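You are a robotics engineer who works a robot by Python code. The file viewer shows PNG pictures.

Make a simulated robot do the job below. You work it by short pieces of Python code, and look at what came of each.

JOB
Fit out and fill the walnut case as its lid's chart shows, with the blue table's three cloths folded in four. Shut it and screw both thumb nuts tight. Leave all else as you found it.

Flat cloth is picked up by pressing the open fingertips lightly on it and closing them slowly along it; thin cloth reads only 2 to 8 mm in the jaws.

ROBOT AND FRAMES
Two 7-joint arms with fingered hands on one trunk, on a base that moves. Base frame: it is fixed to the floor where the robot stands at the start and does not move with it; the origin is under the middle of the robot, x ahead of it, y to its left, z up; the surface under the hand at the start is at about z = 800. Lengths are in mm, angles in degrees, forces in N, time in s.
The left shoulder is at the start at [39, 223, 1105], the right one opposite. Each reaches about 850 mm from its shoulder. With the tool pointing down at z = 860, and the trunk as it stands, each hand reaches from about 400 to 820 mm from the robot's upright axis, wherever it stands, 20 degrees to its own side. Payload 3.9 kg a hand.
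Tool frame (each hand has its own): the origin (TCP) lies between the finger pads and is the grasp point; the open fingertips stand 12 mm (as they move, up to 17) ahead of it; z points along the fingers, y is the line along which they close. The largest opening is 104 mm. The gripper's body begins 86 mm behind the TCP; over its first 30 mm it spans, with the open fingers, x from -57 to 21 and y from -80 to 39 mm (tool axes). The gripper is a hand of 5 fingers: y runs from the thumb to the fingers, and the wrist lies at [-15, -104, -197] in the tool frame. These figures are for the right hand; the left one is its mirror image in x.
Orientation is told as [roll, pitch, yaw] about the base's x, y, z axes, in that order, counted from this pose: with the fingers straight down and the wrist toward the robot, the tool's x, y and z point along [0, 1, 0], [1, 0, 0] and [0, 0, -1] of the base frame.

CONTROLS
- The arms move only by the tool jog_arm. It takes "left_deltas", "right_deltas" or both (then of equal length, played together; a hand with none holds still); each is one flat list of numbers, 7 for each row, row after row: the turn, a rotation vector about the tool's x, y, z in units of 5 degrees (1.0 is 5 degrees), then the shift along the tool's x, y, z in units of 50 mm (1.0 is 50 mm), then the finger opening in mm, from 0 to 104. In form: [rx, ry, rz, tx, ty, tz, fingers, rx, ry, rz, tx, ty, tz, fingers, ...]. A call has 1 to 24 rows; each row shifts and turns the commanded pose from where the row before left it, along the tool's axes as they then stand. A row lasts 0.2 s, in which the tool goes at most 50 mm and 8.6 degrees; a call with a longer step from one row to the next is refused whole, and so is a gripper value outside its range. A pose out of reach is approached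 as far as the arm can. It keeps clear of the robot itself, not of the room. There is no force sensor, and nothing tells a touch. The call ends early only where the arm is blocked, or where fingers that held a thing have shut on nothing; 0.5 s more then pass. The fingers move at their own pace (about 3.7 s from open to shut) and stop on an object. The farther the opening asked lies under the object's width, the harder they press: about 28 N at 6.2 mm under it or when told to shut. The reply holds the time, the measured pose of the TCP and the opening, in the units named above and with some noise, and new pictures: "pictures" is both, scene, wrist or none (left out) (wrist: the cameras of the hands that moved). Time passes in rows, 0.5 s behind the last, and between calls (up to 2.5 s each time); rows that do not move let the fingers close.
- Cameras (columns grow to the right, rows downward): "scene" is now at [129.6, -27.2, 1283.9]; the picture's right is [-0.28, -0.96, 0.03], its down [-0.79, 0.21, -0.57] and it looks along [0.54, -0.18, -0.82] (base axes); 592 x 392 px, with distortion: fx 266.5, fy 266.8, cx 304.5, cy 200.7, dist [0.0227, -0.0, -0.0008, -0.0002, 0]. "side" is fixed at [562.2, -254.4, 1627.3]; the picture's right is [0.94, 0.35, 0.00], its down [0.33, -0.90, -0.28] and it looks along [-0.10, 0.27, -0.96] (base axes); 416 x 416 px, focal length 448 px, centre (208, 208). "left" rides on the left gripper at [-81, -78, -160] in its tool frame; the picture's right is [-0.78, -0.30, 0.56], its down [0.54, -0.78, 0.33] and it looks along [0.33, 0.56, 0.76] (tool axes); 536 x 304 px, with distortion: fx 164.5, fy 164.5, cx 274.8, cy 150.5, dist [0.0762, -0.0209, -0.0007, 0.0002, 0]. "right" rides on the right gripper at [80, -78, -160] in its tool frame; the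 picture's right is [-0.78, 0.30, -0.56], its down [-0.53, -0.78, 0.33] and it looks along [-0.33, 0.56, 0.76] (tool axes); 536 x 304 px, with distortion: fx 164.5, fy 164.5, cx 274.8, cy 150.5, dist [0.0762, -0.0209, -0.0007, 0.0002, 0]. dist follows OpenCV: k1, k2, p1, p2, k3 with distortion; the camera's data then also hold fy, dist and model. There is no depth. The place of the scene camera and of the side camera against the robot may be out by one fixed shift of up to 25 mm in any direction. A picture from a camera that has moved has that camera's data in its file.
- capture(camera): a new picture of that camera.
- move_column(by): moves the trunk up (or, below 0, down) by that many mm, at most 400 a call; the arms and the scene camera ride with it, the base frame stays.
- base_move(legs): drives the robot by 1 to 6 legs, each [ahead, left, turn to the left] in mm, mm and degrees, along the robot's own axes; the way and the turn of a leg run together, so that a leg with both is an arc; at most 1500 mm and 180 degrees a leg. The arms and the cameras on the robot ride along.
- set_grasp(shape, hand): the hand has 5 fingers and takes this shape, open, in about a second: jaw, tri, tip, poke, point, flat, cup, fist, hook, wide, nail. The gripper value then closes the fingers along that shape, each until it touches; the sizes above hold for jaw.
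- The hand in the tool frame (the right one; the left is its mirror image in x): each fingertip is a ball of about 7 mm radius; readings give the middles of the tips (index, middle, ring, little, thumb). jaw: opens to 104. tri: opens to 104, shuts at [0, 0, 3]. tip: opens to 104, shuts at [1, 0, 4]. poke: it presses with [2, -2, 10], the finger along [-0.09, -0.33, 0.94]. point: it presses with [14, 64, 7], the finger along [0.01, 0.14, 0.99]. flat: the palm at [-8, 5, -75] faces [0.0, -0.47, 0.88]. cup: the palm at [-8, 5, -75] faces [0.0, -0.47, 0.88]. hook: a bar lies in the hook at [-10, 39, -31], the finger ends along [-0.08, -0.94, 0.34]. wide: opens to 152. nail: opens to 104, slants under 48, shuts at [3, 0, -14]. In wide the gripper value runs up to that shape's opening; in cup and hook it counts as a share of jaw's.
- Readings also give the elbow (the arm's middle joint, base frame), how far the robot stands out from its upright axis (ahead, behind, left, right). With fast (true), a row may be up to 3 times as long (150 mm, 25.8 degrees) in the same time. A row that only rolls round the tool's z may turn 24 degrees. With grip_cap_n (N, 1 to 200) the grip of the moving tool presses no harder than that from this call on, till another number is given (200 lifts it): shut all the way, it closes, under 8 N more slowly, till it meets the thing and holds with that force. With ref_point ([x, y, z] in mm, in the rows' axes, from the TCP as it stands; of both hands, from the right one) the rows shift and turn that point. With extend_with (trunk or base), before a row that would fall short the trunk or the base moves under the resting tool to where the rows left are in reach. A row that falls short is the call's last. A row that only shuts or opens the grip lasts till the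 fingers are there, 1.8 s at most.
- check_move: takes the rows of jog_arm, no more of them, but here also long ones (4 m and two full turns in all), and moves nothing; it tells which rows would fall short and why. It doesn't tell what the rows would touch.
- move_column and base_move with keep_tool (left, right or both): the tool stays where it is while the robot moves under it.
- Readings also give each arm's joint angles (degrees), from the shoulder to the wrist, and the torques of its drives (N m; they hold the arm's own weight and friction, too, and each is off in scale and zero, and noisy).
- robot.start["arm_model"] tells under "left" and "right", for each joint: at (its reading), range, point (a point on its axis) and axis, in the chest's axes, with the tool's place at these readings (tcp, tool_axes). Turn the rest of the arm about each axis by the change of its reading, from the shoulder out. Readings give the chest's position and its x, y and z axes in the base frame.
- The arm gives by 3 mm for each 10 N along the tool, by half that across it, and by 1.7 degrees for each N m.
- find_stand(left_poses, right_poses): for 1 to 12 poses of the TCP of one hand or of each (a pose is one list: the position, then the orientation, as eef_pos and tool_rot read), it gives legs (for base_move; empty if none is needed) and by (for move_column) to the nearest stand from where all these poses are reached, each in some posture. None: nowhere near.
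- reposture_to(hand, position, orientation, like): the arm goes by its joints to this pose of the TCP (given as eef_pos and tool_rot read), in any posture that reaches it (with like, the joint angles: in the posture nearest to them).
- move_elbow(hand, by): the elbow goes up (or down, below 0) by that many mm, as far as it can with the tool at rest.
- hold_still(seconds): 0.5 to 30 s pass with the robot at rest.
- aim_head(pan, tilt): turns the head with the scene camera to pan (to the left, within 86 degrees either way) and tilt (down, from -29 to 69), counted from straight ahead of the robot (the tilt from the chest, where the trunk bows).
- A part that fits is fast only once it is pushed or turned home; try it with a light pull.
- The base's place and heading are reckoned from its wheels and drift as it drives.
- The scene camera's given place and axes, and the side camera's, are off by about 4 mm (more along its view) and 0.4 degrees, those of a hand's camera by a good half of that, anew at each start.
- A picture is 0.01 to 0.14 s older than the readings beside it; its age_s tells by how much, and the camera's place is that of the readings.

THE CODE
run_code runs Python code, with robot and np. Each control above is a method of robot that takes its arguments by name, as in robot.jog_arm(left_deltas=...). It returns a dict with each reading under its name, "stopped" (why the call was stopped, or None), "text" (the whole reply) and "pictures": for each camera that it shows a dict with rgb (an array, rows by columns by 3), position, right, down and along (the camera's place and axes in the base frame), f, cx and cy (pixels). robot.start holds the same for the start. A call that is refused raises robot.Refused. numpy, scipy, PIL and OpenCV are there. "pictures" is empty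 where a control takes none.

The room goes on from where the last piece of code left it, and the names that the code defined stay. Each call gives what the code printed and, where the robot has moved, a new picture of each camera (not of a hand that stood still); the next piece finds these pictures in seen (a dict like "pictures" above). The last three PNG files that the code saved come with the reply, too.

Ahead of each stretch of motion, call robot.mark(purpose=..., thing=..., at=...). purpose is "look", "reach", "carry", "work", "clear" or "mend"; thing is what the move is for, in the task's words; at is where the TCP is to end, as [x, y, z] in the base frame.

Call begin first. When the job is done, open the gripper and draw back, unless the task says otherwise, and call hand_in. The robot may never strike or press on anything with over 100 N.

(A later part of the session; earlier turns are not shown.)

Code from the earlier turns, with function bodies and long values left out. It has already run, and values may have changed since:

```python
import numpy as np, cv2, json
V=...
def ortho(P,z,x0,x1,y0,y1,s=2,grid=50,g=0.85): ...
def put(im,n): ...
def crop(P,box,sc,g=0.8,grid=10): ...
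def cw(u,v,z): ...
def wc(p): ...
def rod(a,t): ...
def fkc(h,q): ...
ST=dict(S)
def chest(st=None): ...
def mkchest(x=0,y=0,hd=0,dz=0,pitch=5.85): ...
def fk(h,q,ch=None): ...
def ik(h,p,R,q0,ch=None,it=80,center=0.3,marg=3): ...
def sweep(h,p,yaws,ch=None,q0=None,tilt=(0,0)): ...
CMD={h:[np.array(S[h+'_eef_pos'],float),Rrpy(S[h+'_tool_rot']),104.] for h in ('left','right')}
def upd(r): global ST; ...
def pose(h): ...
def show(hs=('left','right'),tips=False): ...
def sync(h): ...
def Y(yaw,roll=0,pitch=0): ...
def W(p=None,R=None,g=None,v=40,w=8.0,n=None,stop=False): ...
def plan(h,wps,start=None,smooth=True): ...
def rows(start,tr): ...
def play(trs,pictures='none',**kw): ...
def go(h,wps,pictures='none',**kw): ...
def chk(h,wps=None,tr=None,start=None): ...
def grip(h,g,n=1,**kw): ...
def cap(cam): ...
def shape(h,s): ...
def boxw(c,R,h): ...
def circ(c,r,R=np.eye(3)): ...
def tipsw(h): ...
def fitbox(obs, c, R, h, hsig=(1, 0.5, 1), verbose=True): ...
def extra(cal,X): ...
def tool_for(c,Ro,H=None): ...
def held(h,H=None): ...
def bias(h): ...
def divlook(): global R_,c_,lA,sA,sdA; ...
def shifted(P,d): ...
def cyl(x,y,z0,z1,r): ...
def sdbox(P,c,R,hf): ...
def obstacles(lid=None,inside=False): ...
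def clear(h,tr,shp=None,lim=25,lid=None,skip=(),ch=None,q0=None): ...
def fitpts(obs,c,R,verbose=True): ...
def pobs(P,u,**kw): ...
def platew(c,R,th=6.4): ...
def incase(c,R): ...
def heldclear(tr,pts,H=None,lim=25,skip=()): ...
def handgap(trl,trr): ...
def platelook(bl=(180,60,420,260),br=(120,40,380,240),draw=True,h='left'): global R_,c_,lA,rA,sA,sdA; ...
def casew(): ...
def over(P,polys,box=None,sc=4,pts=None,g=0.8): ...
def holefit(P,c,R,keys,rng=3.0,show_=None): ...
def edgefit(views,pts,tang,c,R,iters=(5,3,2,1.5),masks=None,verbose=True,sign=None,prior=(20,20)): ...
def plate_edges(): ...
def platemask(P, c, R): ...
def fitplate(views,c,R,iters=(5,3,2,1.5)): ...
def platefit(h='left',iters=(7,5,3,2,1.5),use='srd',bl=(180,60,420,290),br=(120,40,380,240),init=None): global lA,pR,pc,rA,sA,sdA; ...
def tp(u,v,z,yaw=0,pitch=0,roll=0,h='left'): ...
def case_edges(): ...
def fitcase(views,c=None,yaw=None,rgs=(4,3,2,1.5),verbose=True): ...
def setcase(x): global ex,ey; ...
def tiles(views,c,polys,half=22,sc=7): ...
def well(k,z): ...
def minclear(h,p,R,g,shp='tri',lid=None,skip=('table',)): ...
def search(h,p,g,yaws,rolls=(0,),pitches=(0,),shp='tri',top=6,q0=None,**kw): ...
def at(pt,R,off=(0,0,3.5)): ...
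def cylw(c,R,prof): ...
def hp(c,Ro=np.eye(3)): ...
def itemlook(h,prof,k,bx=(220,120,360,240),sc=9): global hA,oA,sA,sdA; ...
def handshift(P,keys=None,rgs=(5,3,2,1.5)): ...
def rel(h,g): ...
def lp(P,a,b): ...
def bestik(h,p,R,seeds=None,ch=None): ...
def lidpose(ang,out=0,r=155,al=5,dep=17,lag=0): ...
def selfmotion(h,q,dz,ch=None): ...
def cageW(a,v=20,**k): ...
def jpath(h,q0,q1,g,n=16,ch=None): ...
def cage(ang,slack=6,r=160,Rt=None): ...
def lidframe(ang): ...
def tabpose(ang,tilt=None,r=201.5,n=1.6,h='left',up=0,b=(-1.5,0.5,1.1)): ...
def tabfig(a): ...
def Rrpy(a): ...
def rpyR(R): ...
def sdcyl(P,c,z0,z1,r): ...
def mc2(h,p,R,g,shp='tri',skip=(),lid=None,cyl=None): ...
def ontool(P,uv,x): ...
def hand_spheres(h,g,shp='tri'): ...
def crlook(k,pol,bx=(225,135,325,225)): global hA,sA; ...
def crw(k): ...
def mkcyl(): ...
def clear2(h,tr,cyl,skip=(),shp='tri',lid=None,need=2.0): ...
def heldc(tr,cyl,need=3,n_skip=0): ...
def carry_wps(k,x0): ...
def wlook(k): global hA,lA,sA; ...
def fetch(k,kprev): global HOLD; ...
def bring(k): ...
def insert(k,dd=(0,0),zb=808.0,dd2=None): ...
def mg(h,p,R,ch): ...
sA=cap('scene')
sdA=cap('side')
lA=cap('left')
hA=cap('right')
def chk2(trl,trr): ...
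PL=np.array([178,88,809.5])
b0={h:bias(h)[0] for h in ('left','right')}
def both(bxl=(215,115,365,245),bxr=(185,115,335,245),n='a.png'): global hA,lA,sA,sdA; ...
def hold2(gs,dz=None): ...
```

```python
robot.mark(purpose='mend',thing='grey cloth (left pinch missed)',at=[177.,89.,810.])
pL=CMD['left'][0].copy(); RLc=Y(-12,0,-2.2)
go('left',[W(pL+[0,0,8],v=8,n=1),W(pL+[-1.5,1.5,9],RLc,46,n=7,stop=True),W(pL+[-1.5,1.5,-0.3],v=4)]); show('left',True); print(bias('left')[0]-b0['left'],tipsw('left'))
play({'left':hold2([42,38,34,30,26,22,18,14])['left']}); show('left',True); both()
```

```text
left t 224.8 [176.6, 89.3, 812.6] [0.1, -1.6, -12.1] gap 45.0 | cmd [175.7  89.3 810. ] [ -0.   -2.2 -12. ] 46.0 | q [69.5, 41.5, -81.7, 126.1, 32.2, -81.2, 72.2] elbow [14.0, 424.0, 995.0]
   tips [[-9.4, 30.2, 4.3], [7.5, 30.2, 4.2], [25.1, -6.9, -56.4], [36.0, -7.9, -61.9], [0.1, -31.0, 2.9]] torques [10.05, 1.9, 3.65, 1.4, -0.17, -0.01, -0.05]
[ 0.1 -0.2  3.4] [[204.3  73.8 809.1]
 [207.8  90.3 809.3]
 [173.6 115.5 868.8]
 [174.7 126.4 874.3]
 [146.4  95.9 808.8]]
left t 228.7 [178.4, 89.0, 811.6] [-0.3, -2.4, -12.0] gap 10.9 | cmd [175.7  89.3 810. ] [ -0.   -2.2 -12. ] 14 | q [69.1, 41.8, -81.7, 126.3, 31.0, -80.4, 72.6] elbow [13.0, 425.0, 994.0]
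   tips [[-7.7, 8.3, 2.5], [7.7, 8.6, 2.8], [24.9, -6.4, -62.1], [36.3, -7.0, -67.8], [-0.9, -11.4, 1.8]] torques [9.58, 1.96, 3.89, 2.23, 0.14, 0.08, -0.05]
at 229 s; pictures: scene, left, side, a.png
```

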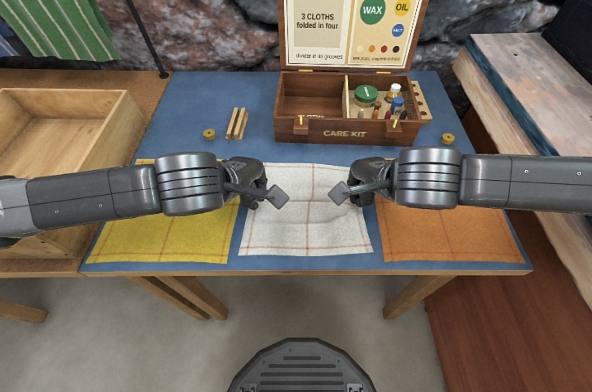

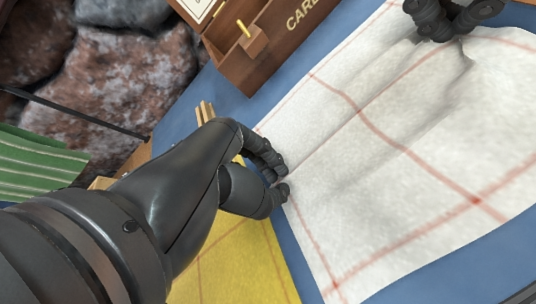

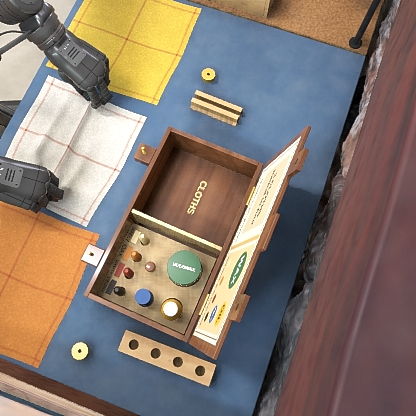

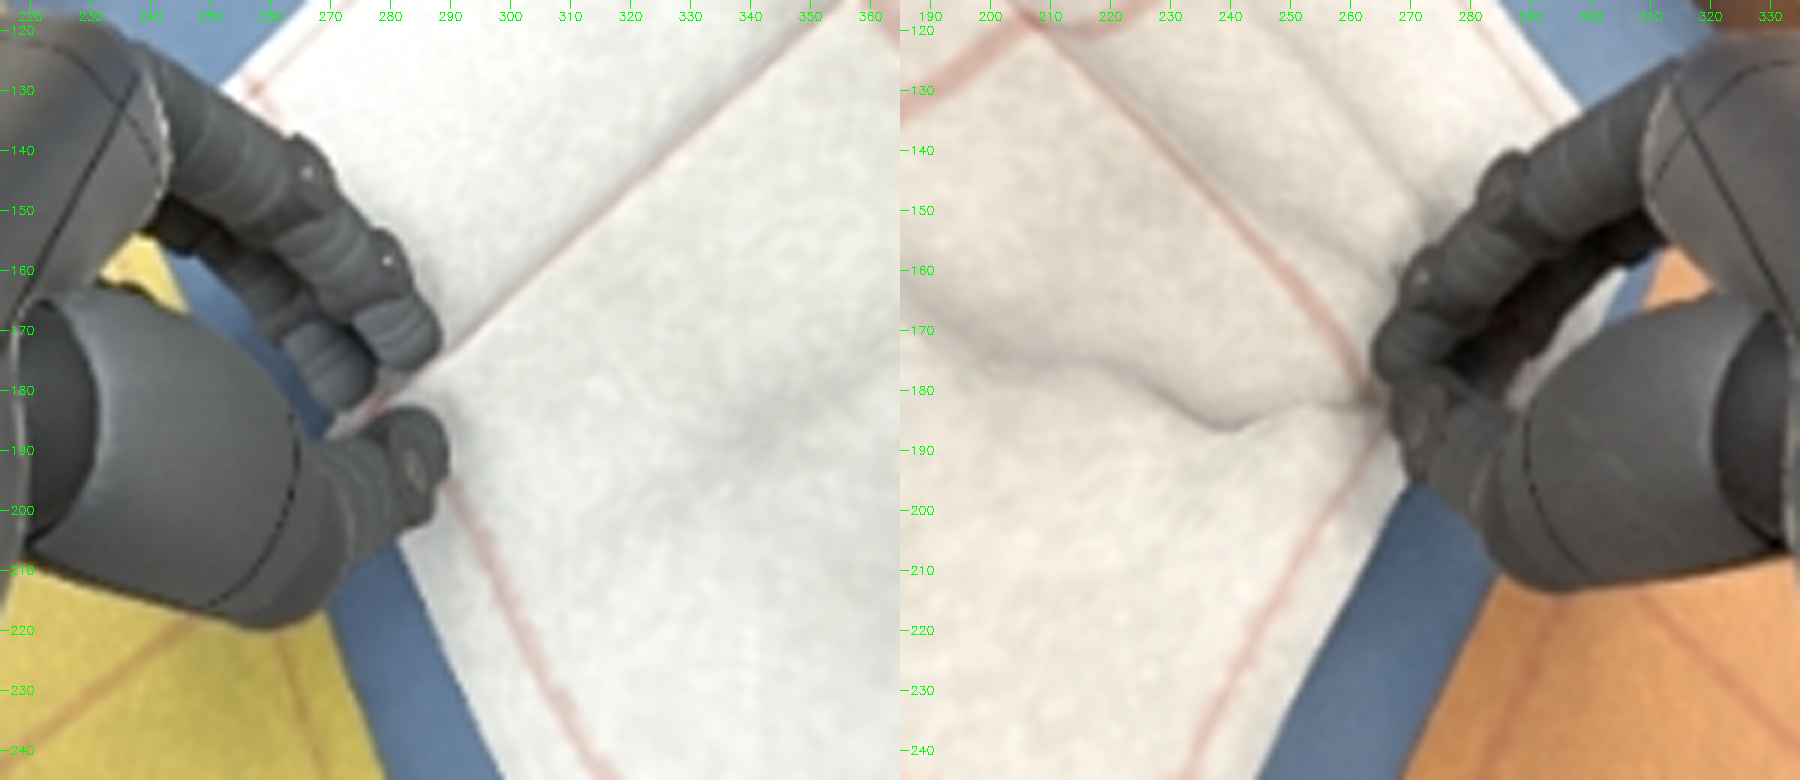

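```python
grip('left',0,1); show('left',True)
robot.mark(purpose='work',thing='grey cloth (first fold)',at=[178.,89.,950.])
if ST['left_finger_gap']>1.0:
    play({h:plan(h,[W(CMD[h][0]+[0,0,35],v=10)]) for h in ('left','right')}); show(tips=True)
both()
```

```text
left t 229.8 [178.2, 89.3, 812.2] [-0.3, -2.4, -11.9] gap 5.0 | cmd [175.7  89.3 810. ] [ -0.   -2.2 -12. ] 0 | q [69.1, 41.8, -81.7, 126.3, 31.1, -80.5, 72.7] elbow [13.0, 425.0, 994.0]
   tips [[-8.8, 7.4, 3.8], [8.5, 4.3, 2.4], [25.0, -5.1, -63.8], [36.2, -6.2, -69.3], [-0.5, -8.8, 1.4]] torques [9.45, 2.12, 3.64, 2.29, 0.15, 0.23, -0.06]
STOPPED: stopped in row 5 (right hand): the held thing left the tool; the commanded pose is now the measured one
t: 231.3
left_eef_pos: [176.1, 89.2, 844.3]
left_tool_rot: [-0.2, -2.1, -12.0]
left_finger_gap: 2.8
left_shape: tri
left_fingertips: [[-8.9, 5.5, 4.2], [7.8, 3.6, 1.3], [25.8, -4.1, -64.1], [37.2, -4.5, -70.3], [-1.4, -8.1, 2.7]]
left_joint angles: [73.4, 42.0, -79.9, 128.5, 36.7, -83.7, 72.5]
left_joint torques: [12.34, 2.31, 5.8, 1.83, -0.72, 0.27, 0.0]
left_elbow: [20.0, 426.0, 1012.0]
right_eef_pos: [175.9, -120.6, 844.9]
right_tool_rot: [0.2, 0.1, 12.1]
right_finger_gap: 0.0
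right_shape: tri
right_fingertips: [[7.9, 4.2, 4.5], [-8.7, 3.9, 4.5], [-25.0, -7.5, -56.0], [-35.4, -8.1, -63.3], 
left t 231.3 [176.1, 89.2, 844.3] [-0.2, -2.1, -12.0] gap 2.8 | cmd [176.1  89.2 844.3] [ -0.2  -2.1 -12. ] 0.0 | q [73.4, 42.0, -79.9, 128.5, 36.7, -83.7, 72.5] elbow [20.0, 426.0, 1012.0]
   tips [[-8.9, 5.5, 4.2], [7.8, 3.6, 1.3], [25.8, -4.1, -64.1], [37.2, -4.5, -70.3], [-1.4, -8.1, 2.7]] torques [12.34, 2.31, 5.8, 1.83, -0.72, 0.27, 0.0]
right t 231.3 [175.9, -120.6, 844.9] [0.2, 0.1, 12.1] gap 0.0 | cmd [ 175.9 -120.6  844.9] [ 0.2  0.1 12.1] 0.0 | q [85.0, 47.6, -91.2, 128.6, 43.2, -75.3, 74.7] elbow [10.0, -453.0, 1061.0]
   tips [[7.9, 4.2, 4.5], [-8.7, 3.9, 4.5], [-25.0, -7.5, -56.0], [-35.4, -8.1, -63.3], [0.4, -3.3, 2.7]] torques [11.31, 1.11, 7.91, 1.23, -0.46, 0.15, -0.03]
at 231 s; pictures: scene, right, left, side, a.png
```

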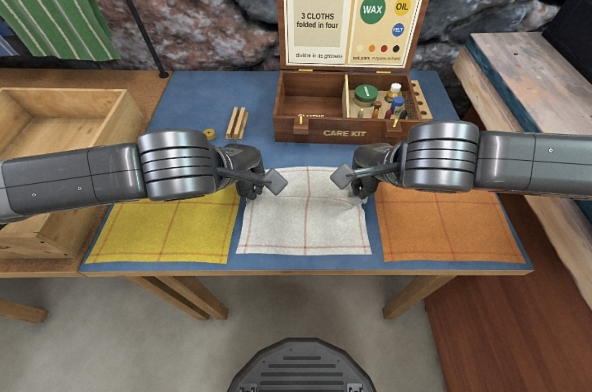

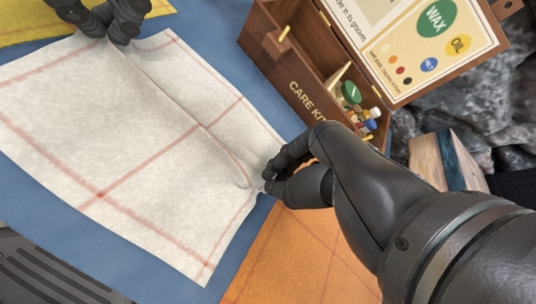

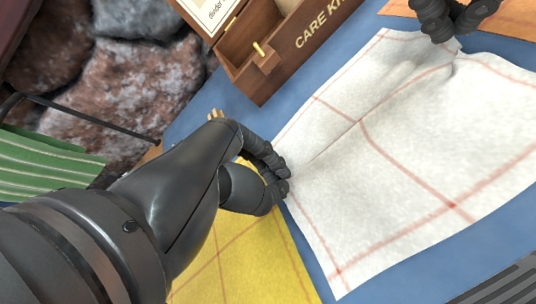

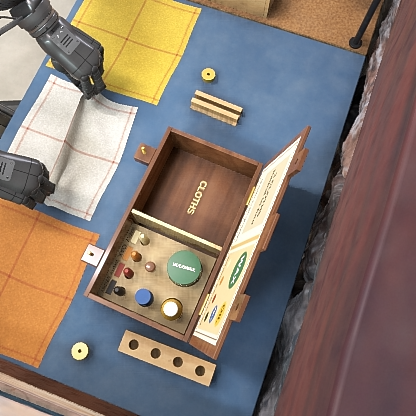

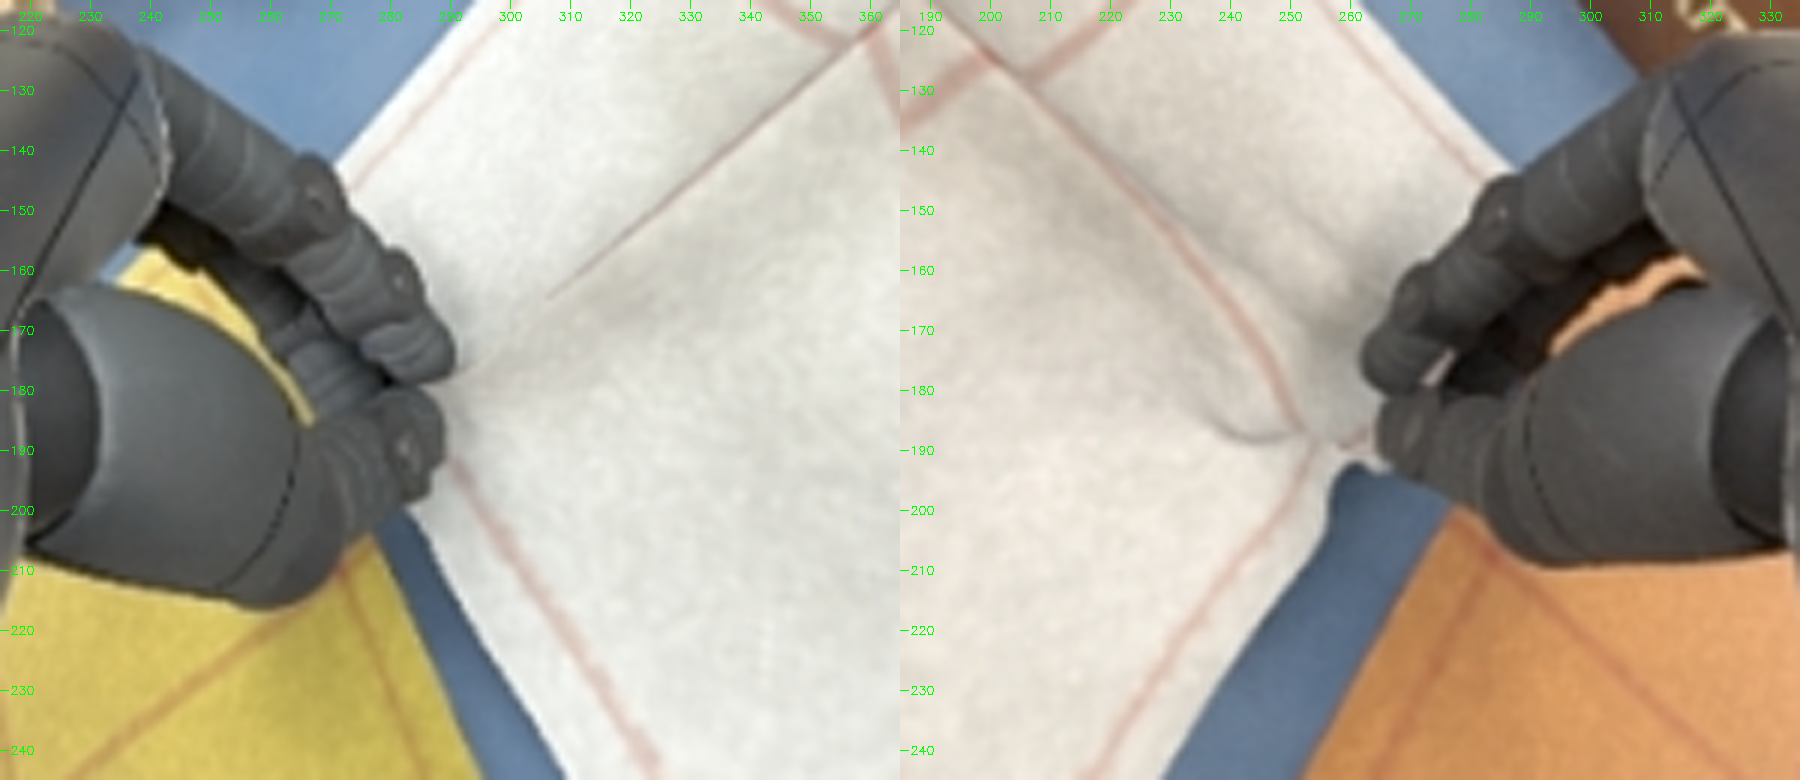

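```python
V['l15']=lA;V['r15']=hA;V['sd15']=sdA;V['s15']=sA
put(np.vstack([crop(lA,(340,0,536,110),9,1.3),crop(hA,(40,0,236,110),9,1.3)]),'a.png')
put(np.hstack([ortho(lA,802,30,330,-170,140,s=3,g=1.3),ortho(sdA,802,30,330,-170,140,s=3,g=1.3)]),'b.png')
put(crop(sA,(225,150,385,270),11,1.3),'c.png')
```

```text
at 231 s; pictures: a.png, b.png, c.png
```

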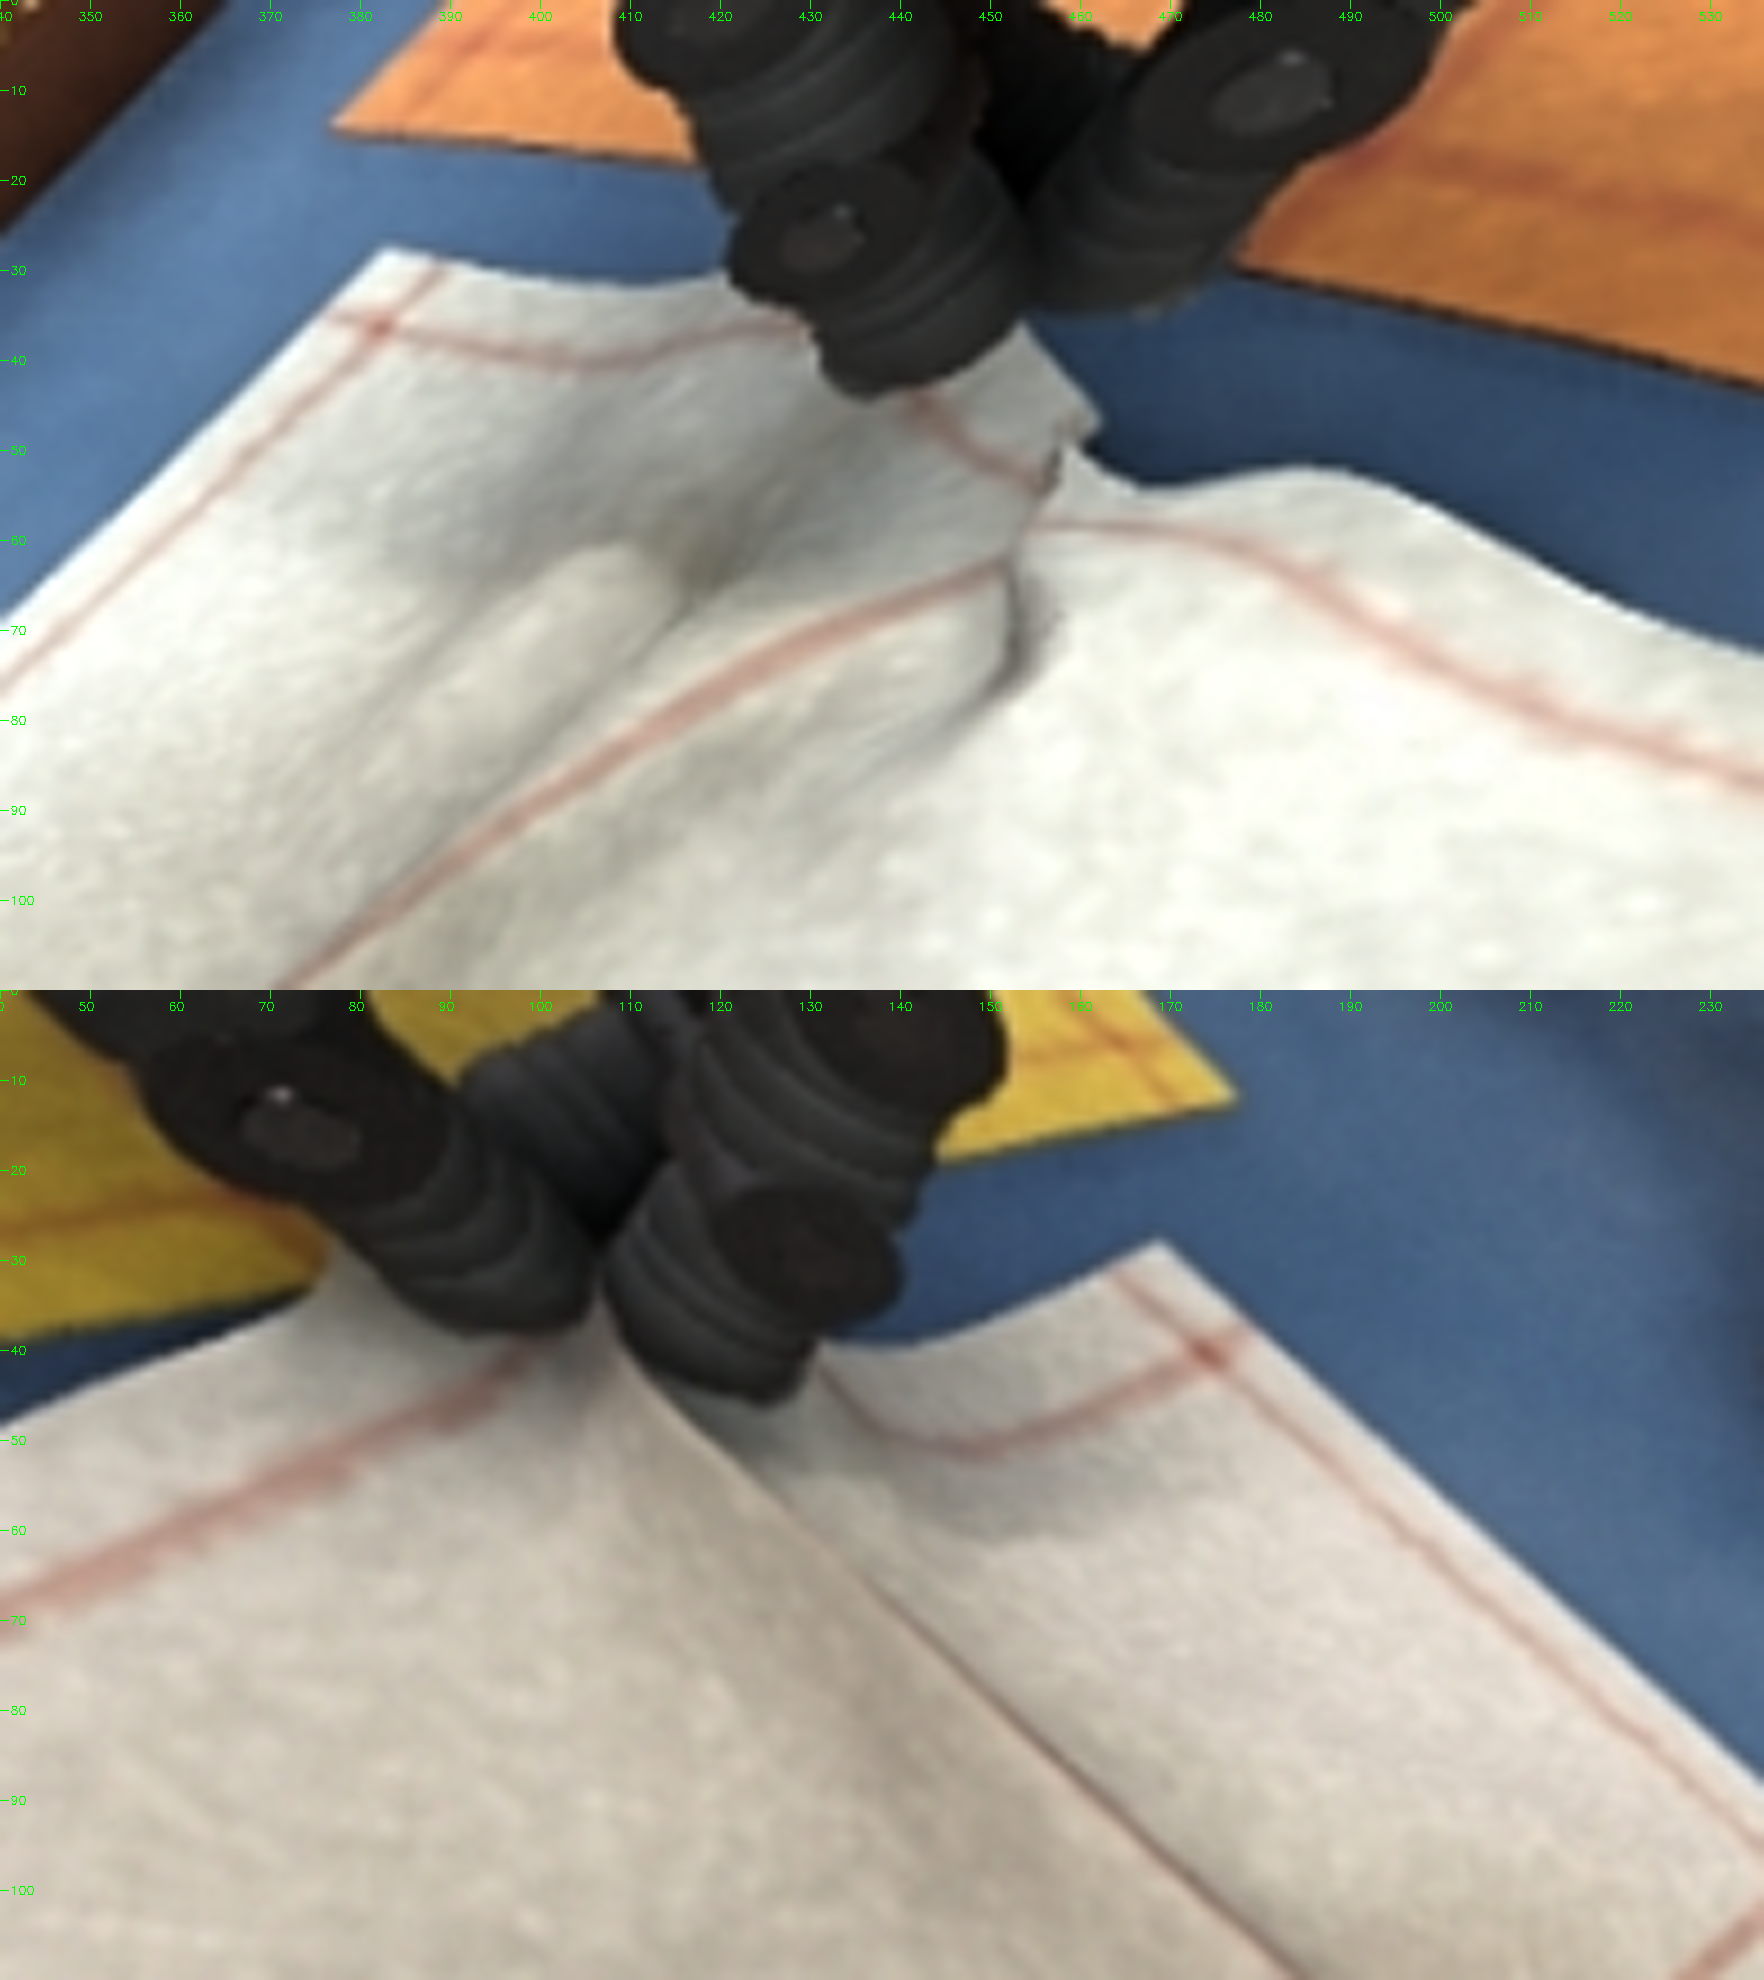

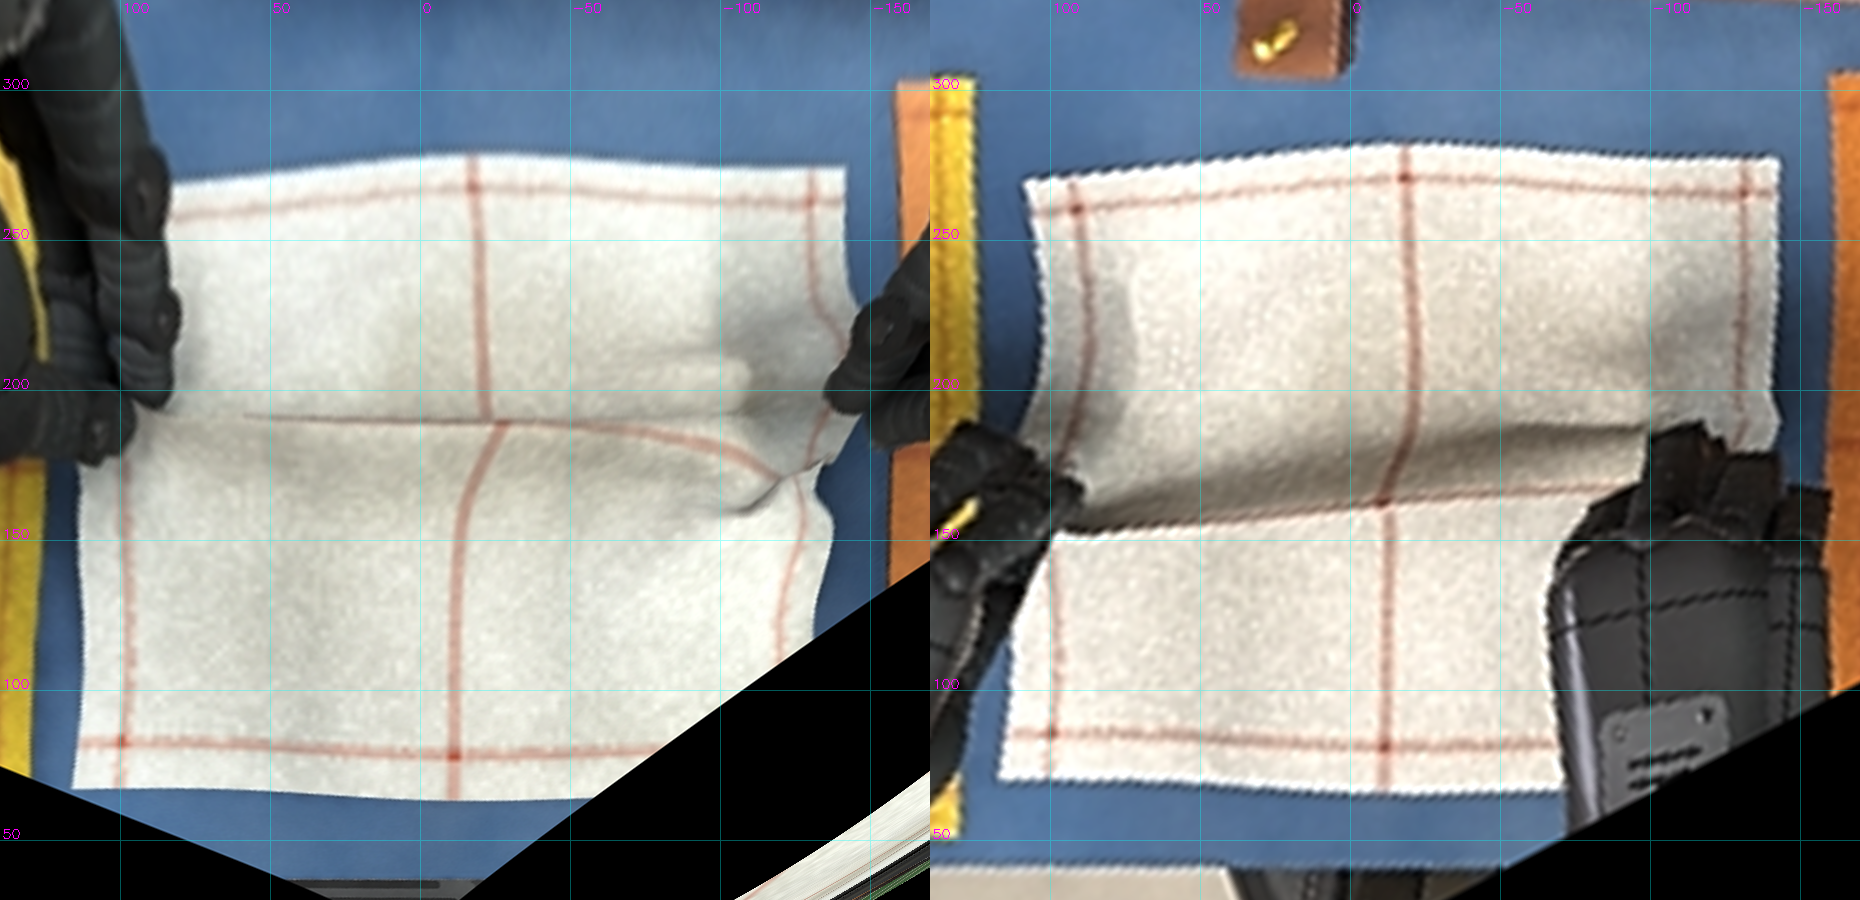

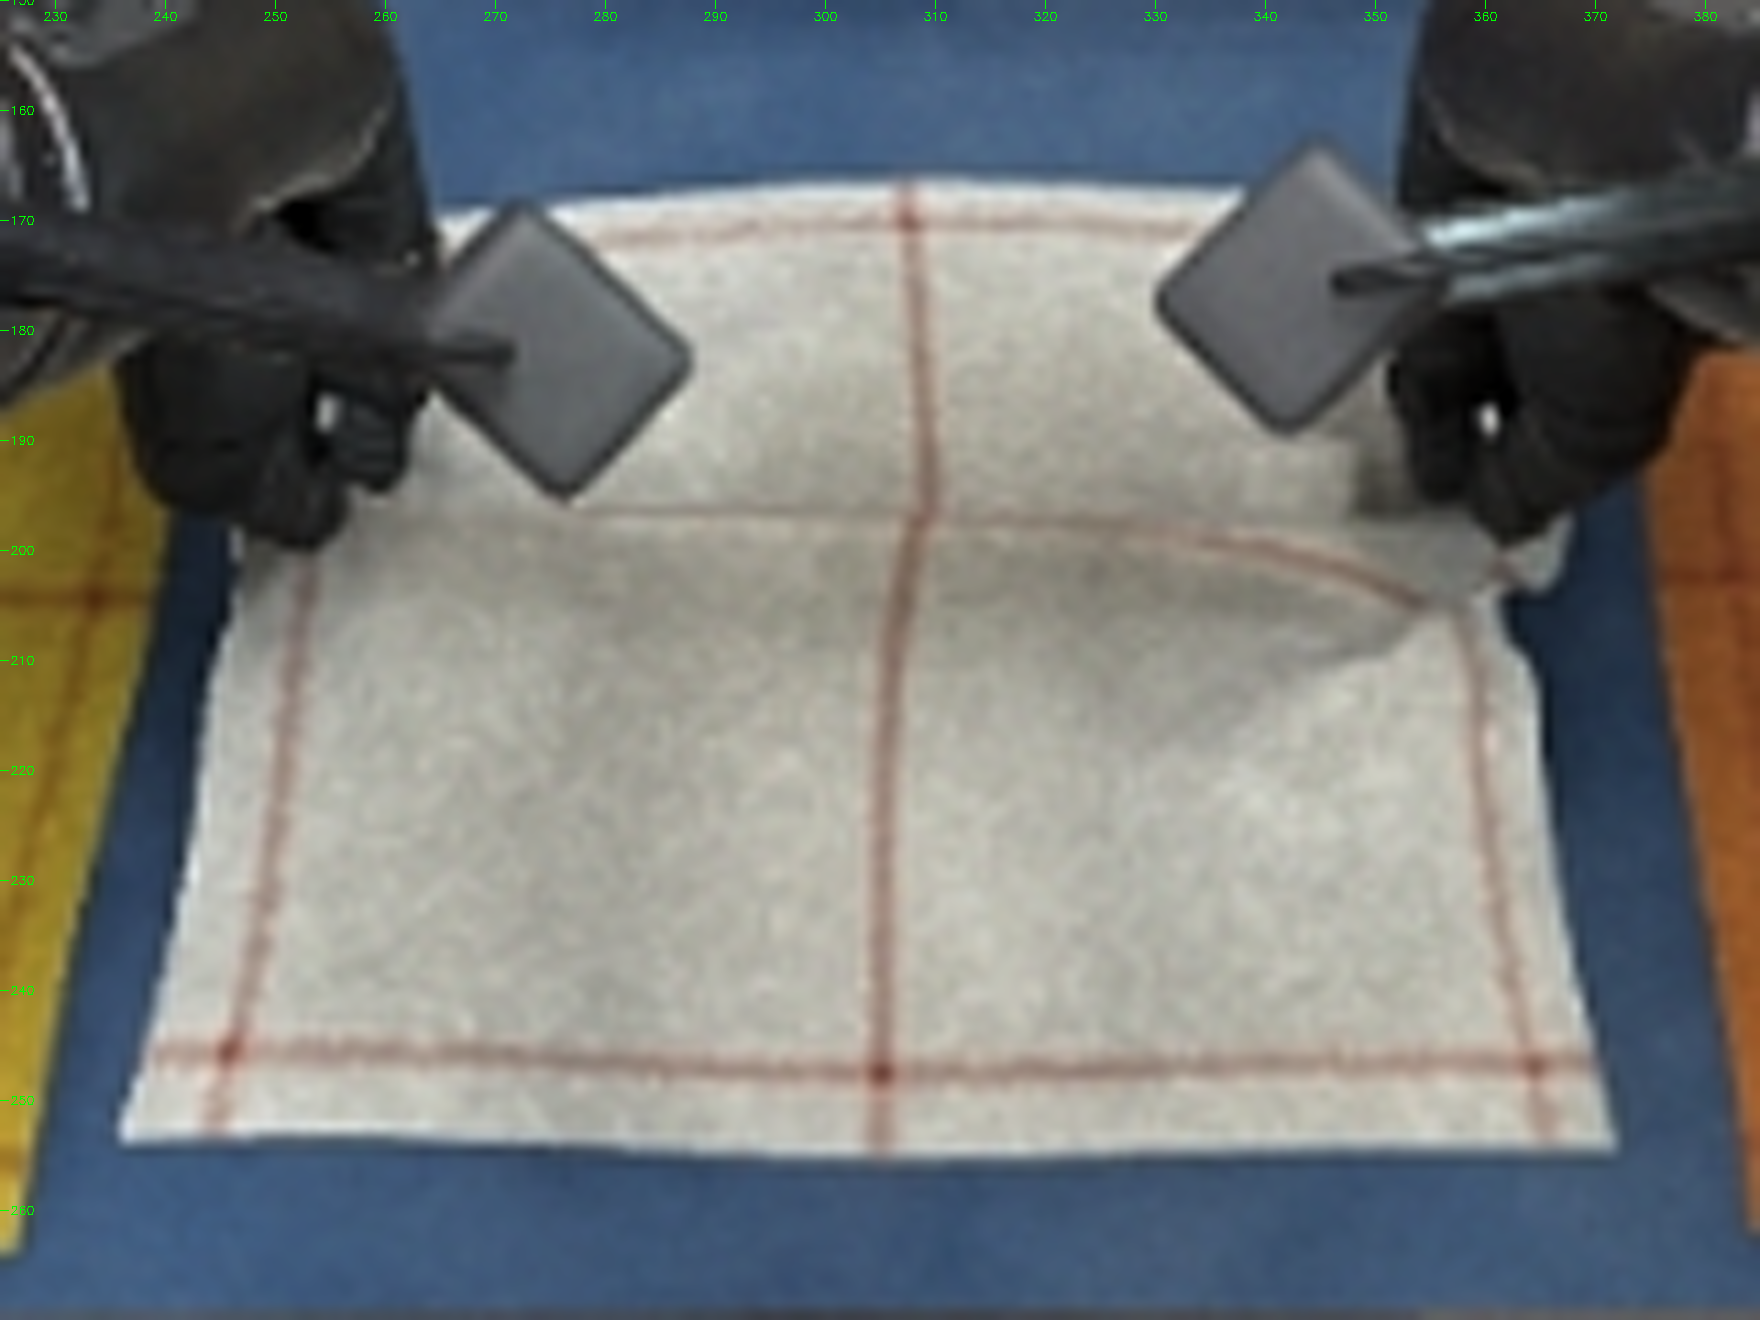

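```python
RRc=Y(15,7,-2); PR2=np.array([176.5,-88,813.0])
robot.mark(purpose='mend',thing='grey cloth (right pinch slipped)',at=[float(x) for x in PR2])
tr=plan('right',[W(PR2+[0,-5,36],RRc,42,n=7),W(PR2+[0,0,6],v=12),W(PR2,v=4)]); handgap([CMD['left']],tr); print(chk('right',tr=tr)[:150])
play({'right':tr}); show('right',True); print(bias('right')[0],tipsw('right')[[0,1,4]])
both(); put(np.vstack([crop(lA,(340,0,536,110),9,1.3)]),'b.png')
```

```text
hands (27, 'cam', 'cam', 9)
every row is in reach
right fingertips at the last pose, as now bent (base frame): [[178.0, -78.0, 810.0], [182.0, -95.0, 808.0], [176.0, -121.0, 865.
right t 234.5 [176.3, -87.5, 813.7] [7.0, -2.1, 14.8] gap 40.1 | cmd [176.5 -88.  813. ] [ 7. -2. 15.] 42.0 | q [77.8, 46.3, -90.9, 126.1, 36.0, -66.4, 76.7] elbow [8.0, -447.0, 1031.0]
   tips [[8.6, 28.6, 3.9], [-8.4, 28.1, 4.0], [-25.1, -7.1, -54.8], [-36.1, -8.7, -62.2], [-0.3, -28.7, 3.1]] torques [10.91, 1.01, 7.3, 1.95, -0.24, 0.25, -0.1]
[-0.2  0.5  0.7] [[201.7 -71.5 811.9]
 [205.6 -87.9 809.7]
 [148.7 -94.7 809.5]]
at 234 s; pictures: scene, right, side, a.png, b.png
```

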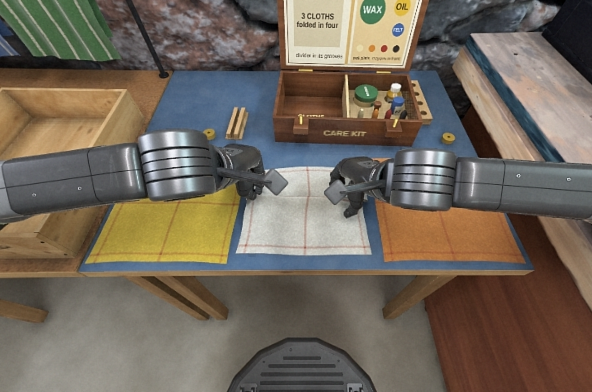

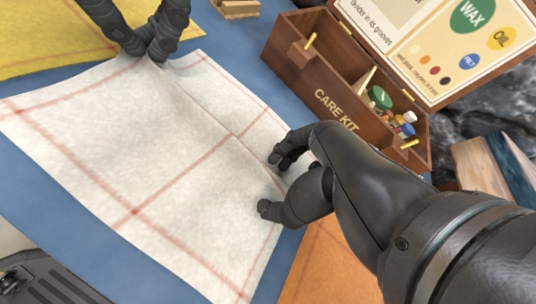

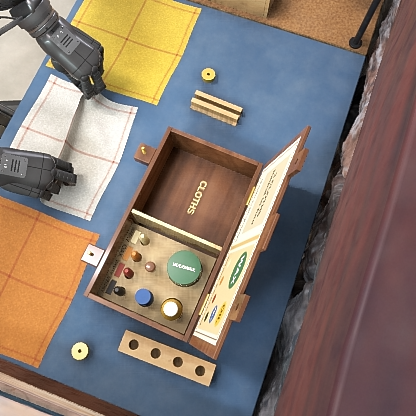

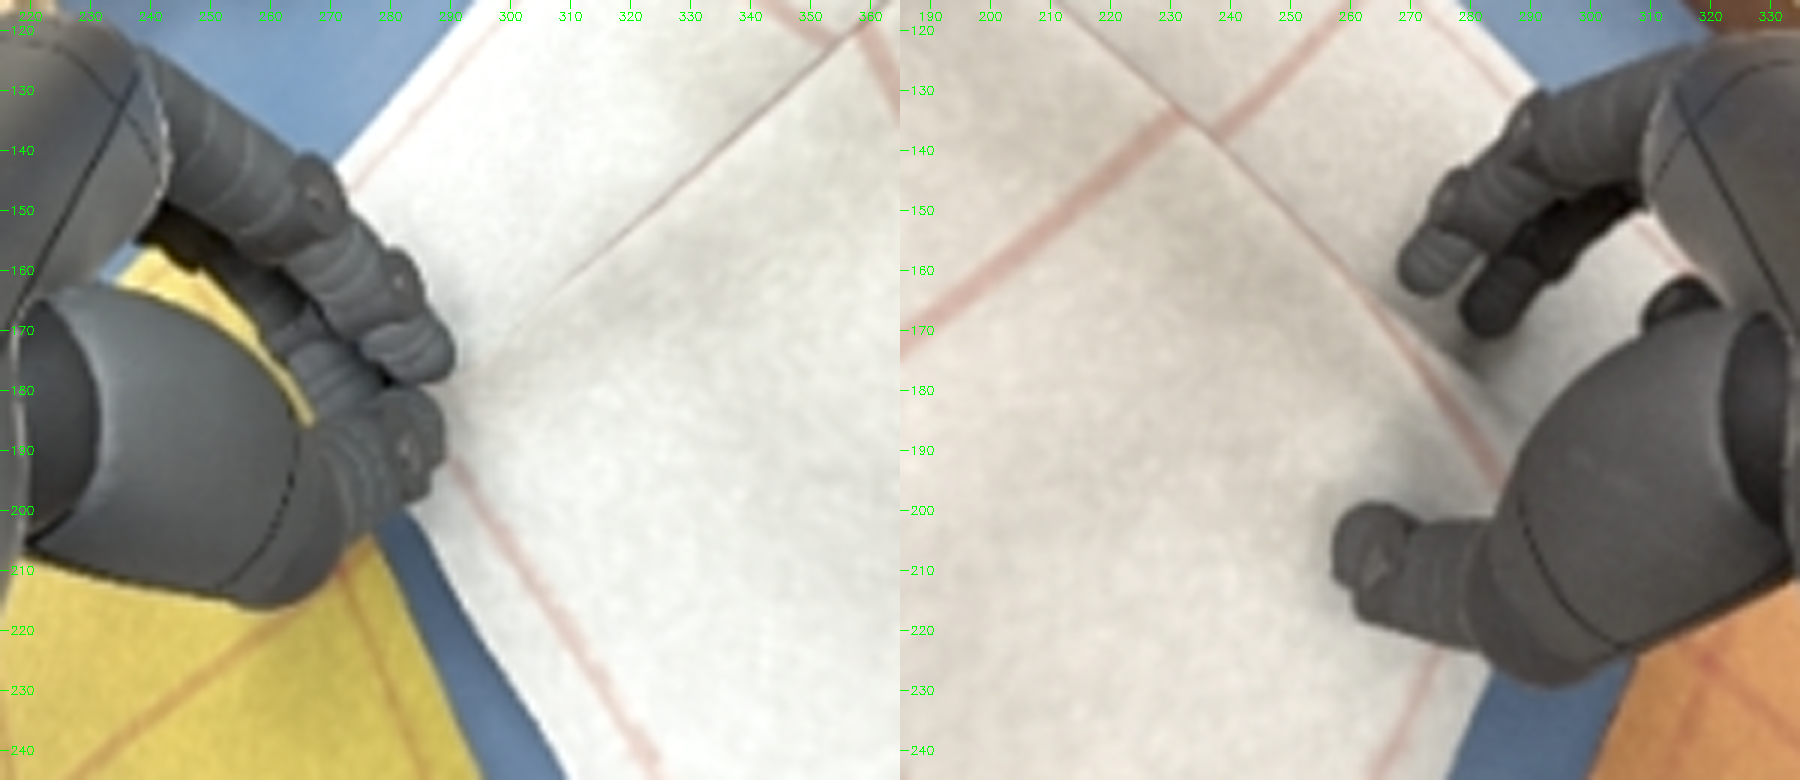

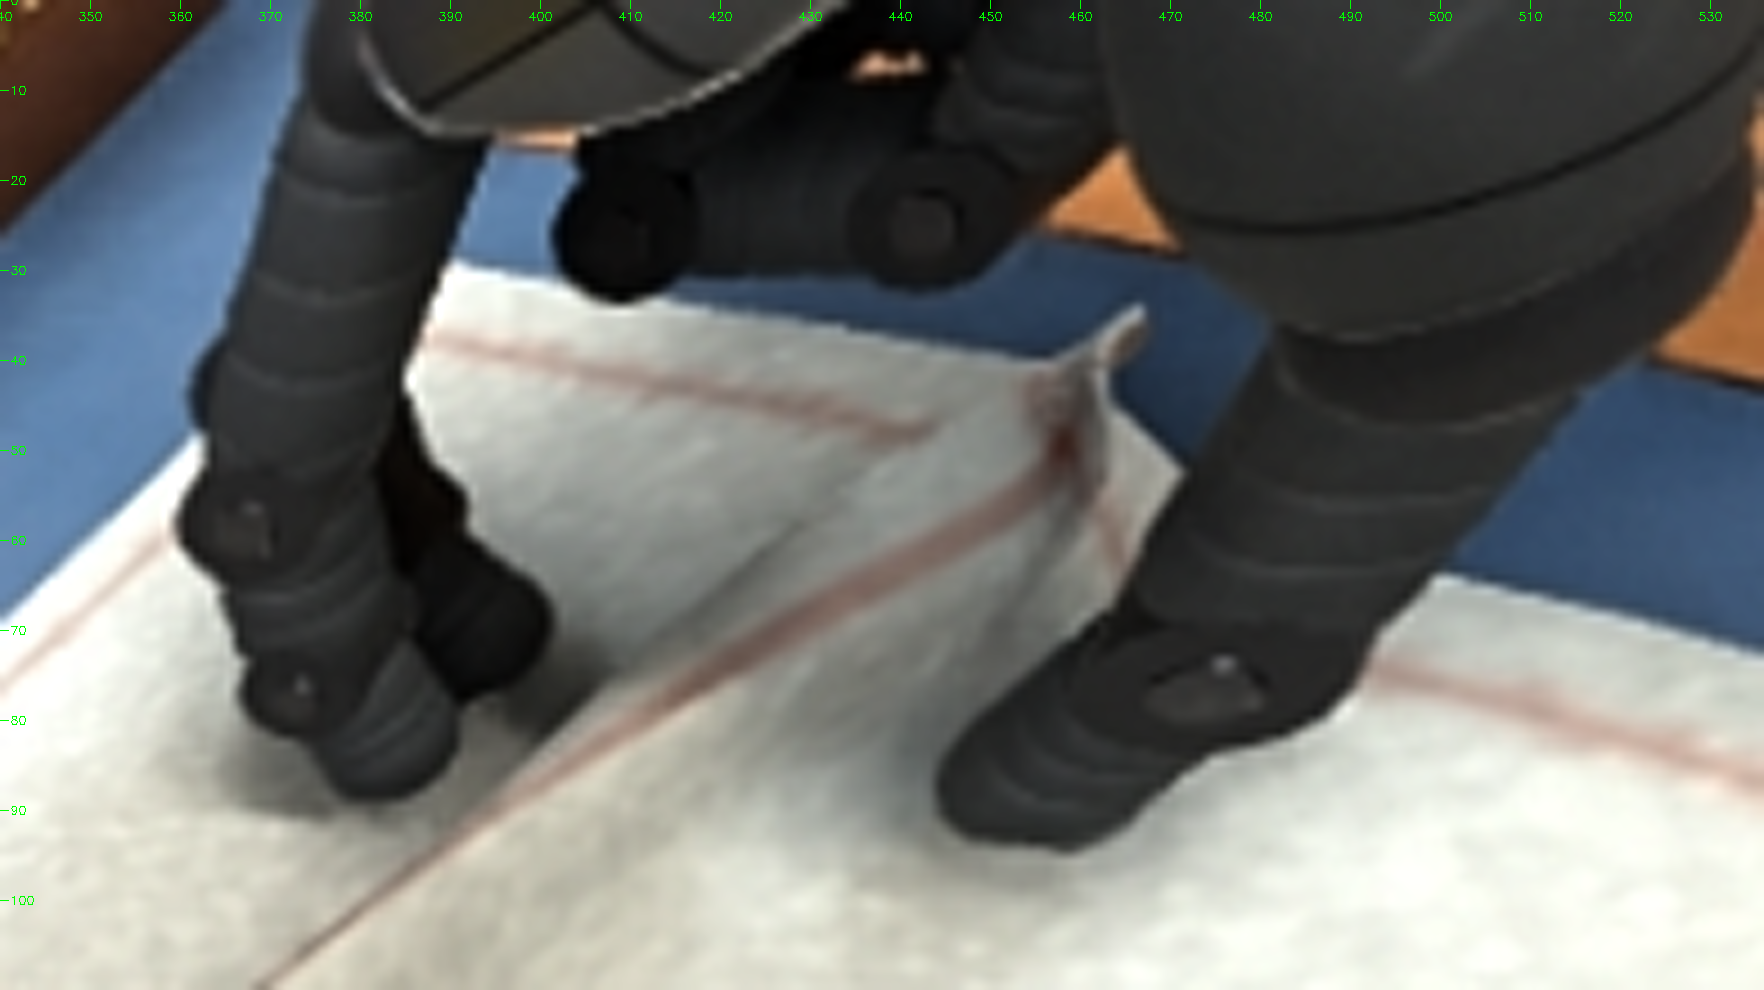

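```python
play({'right':hold2([36,30,24,18,13])['right']}); grip('right',0,1); show('right',True)
assert ST['right_finger_gap']>1.5
robot.mark(purpose='work',thing='grey cloth (first fold)',at=[178.,89.,950.])
ZT=948
r=play({'left':plan('left',[W(CMD['left'][0]+[0,0,1],n=2),W([176,89,ZT],v=20)]),'right':plan('right',[W(CMD['right'][0]+[0,0,24],v=12),W([176,-88,ZT-5],v=20)])}); show(tips=True)
both(); put(crop(sA,(205,120,405,280),8,1.2),'b.png')
```

```text
right t 239.2 [176.7, -88.0, 814.4] [6.9, -2.2, 14.8] gap 0.0 | cmd [176.5 -88.  813. ] [ 7. -2. 15.] 0 | q [77.8, 46.3, -90.9, 126.1, 36.0, -66.4, 76.6] elbow [8.0, -448.0, 1032.0]
   tips [[9.9, 4.6, 4.2], [-7.8, 7.3, 5.1], [-25.9, -7.1, -61.2], [-36.2, -8.4, -66.8], [0.2, -8.6, 3.9]] torques [9.95, 1.76, 6.39, 2.02, -0.13, 0.26, -0.04]
Traceback (most recent call last):
  File "code116", line 2, in <module>
    assert ST['right_finger_gap']>1.5
           ^^^^^^^^^^^^^^^^^^^^^^^^^^
AssertionError
at 239 s; pictures: scene, right, side
```

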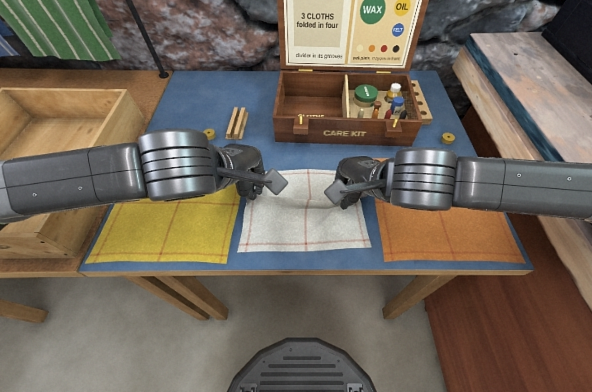

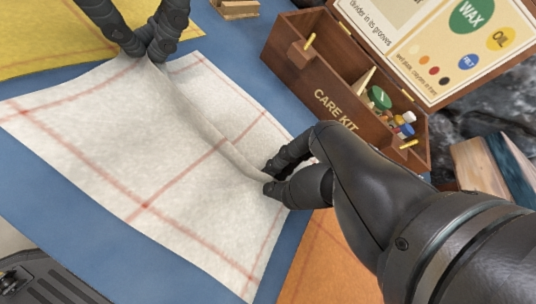

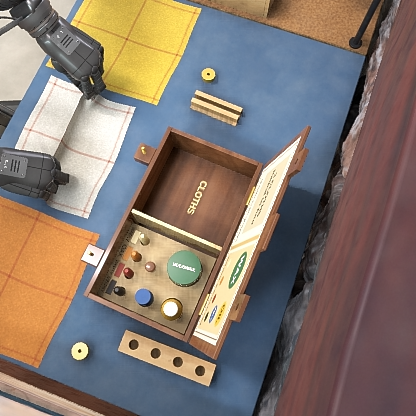

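```python
both(); put(np.vstack([crop(lA,(340,10,536,130),9,1.1)]),'b.png')
print(ST['right_finger_gap'],robot.capture(camera='right')['text'][:900])
```

```text
0.0 taken
at 239 s; pictures: a.png, b.png
```

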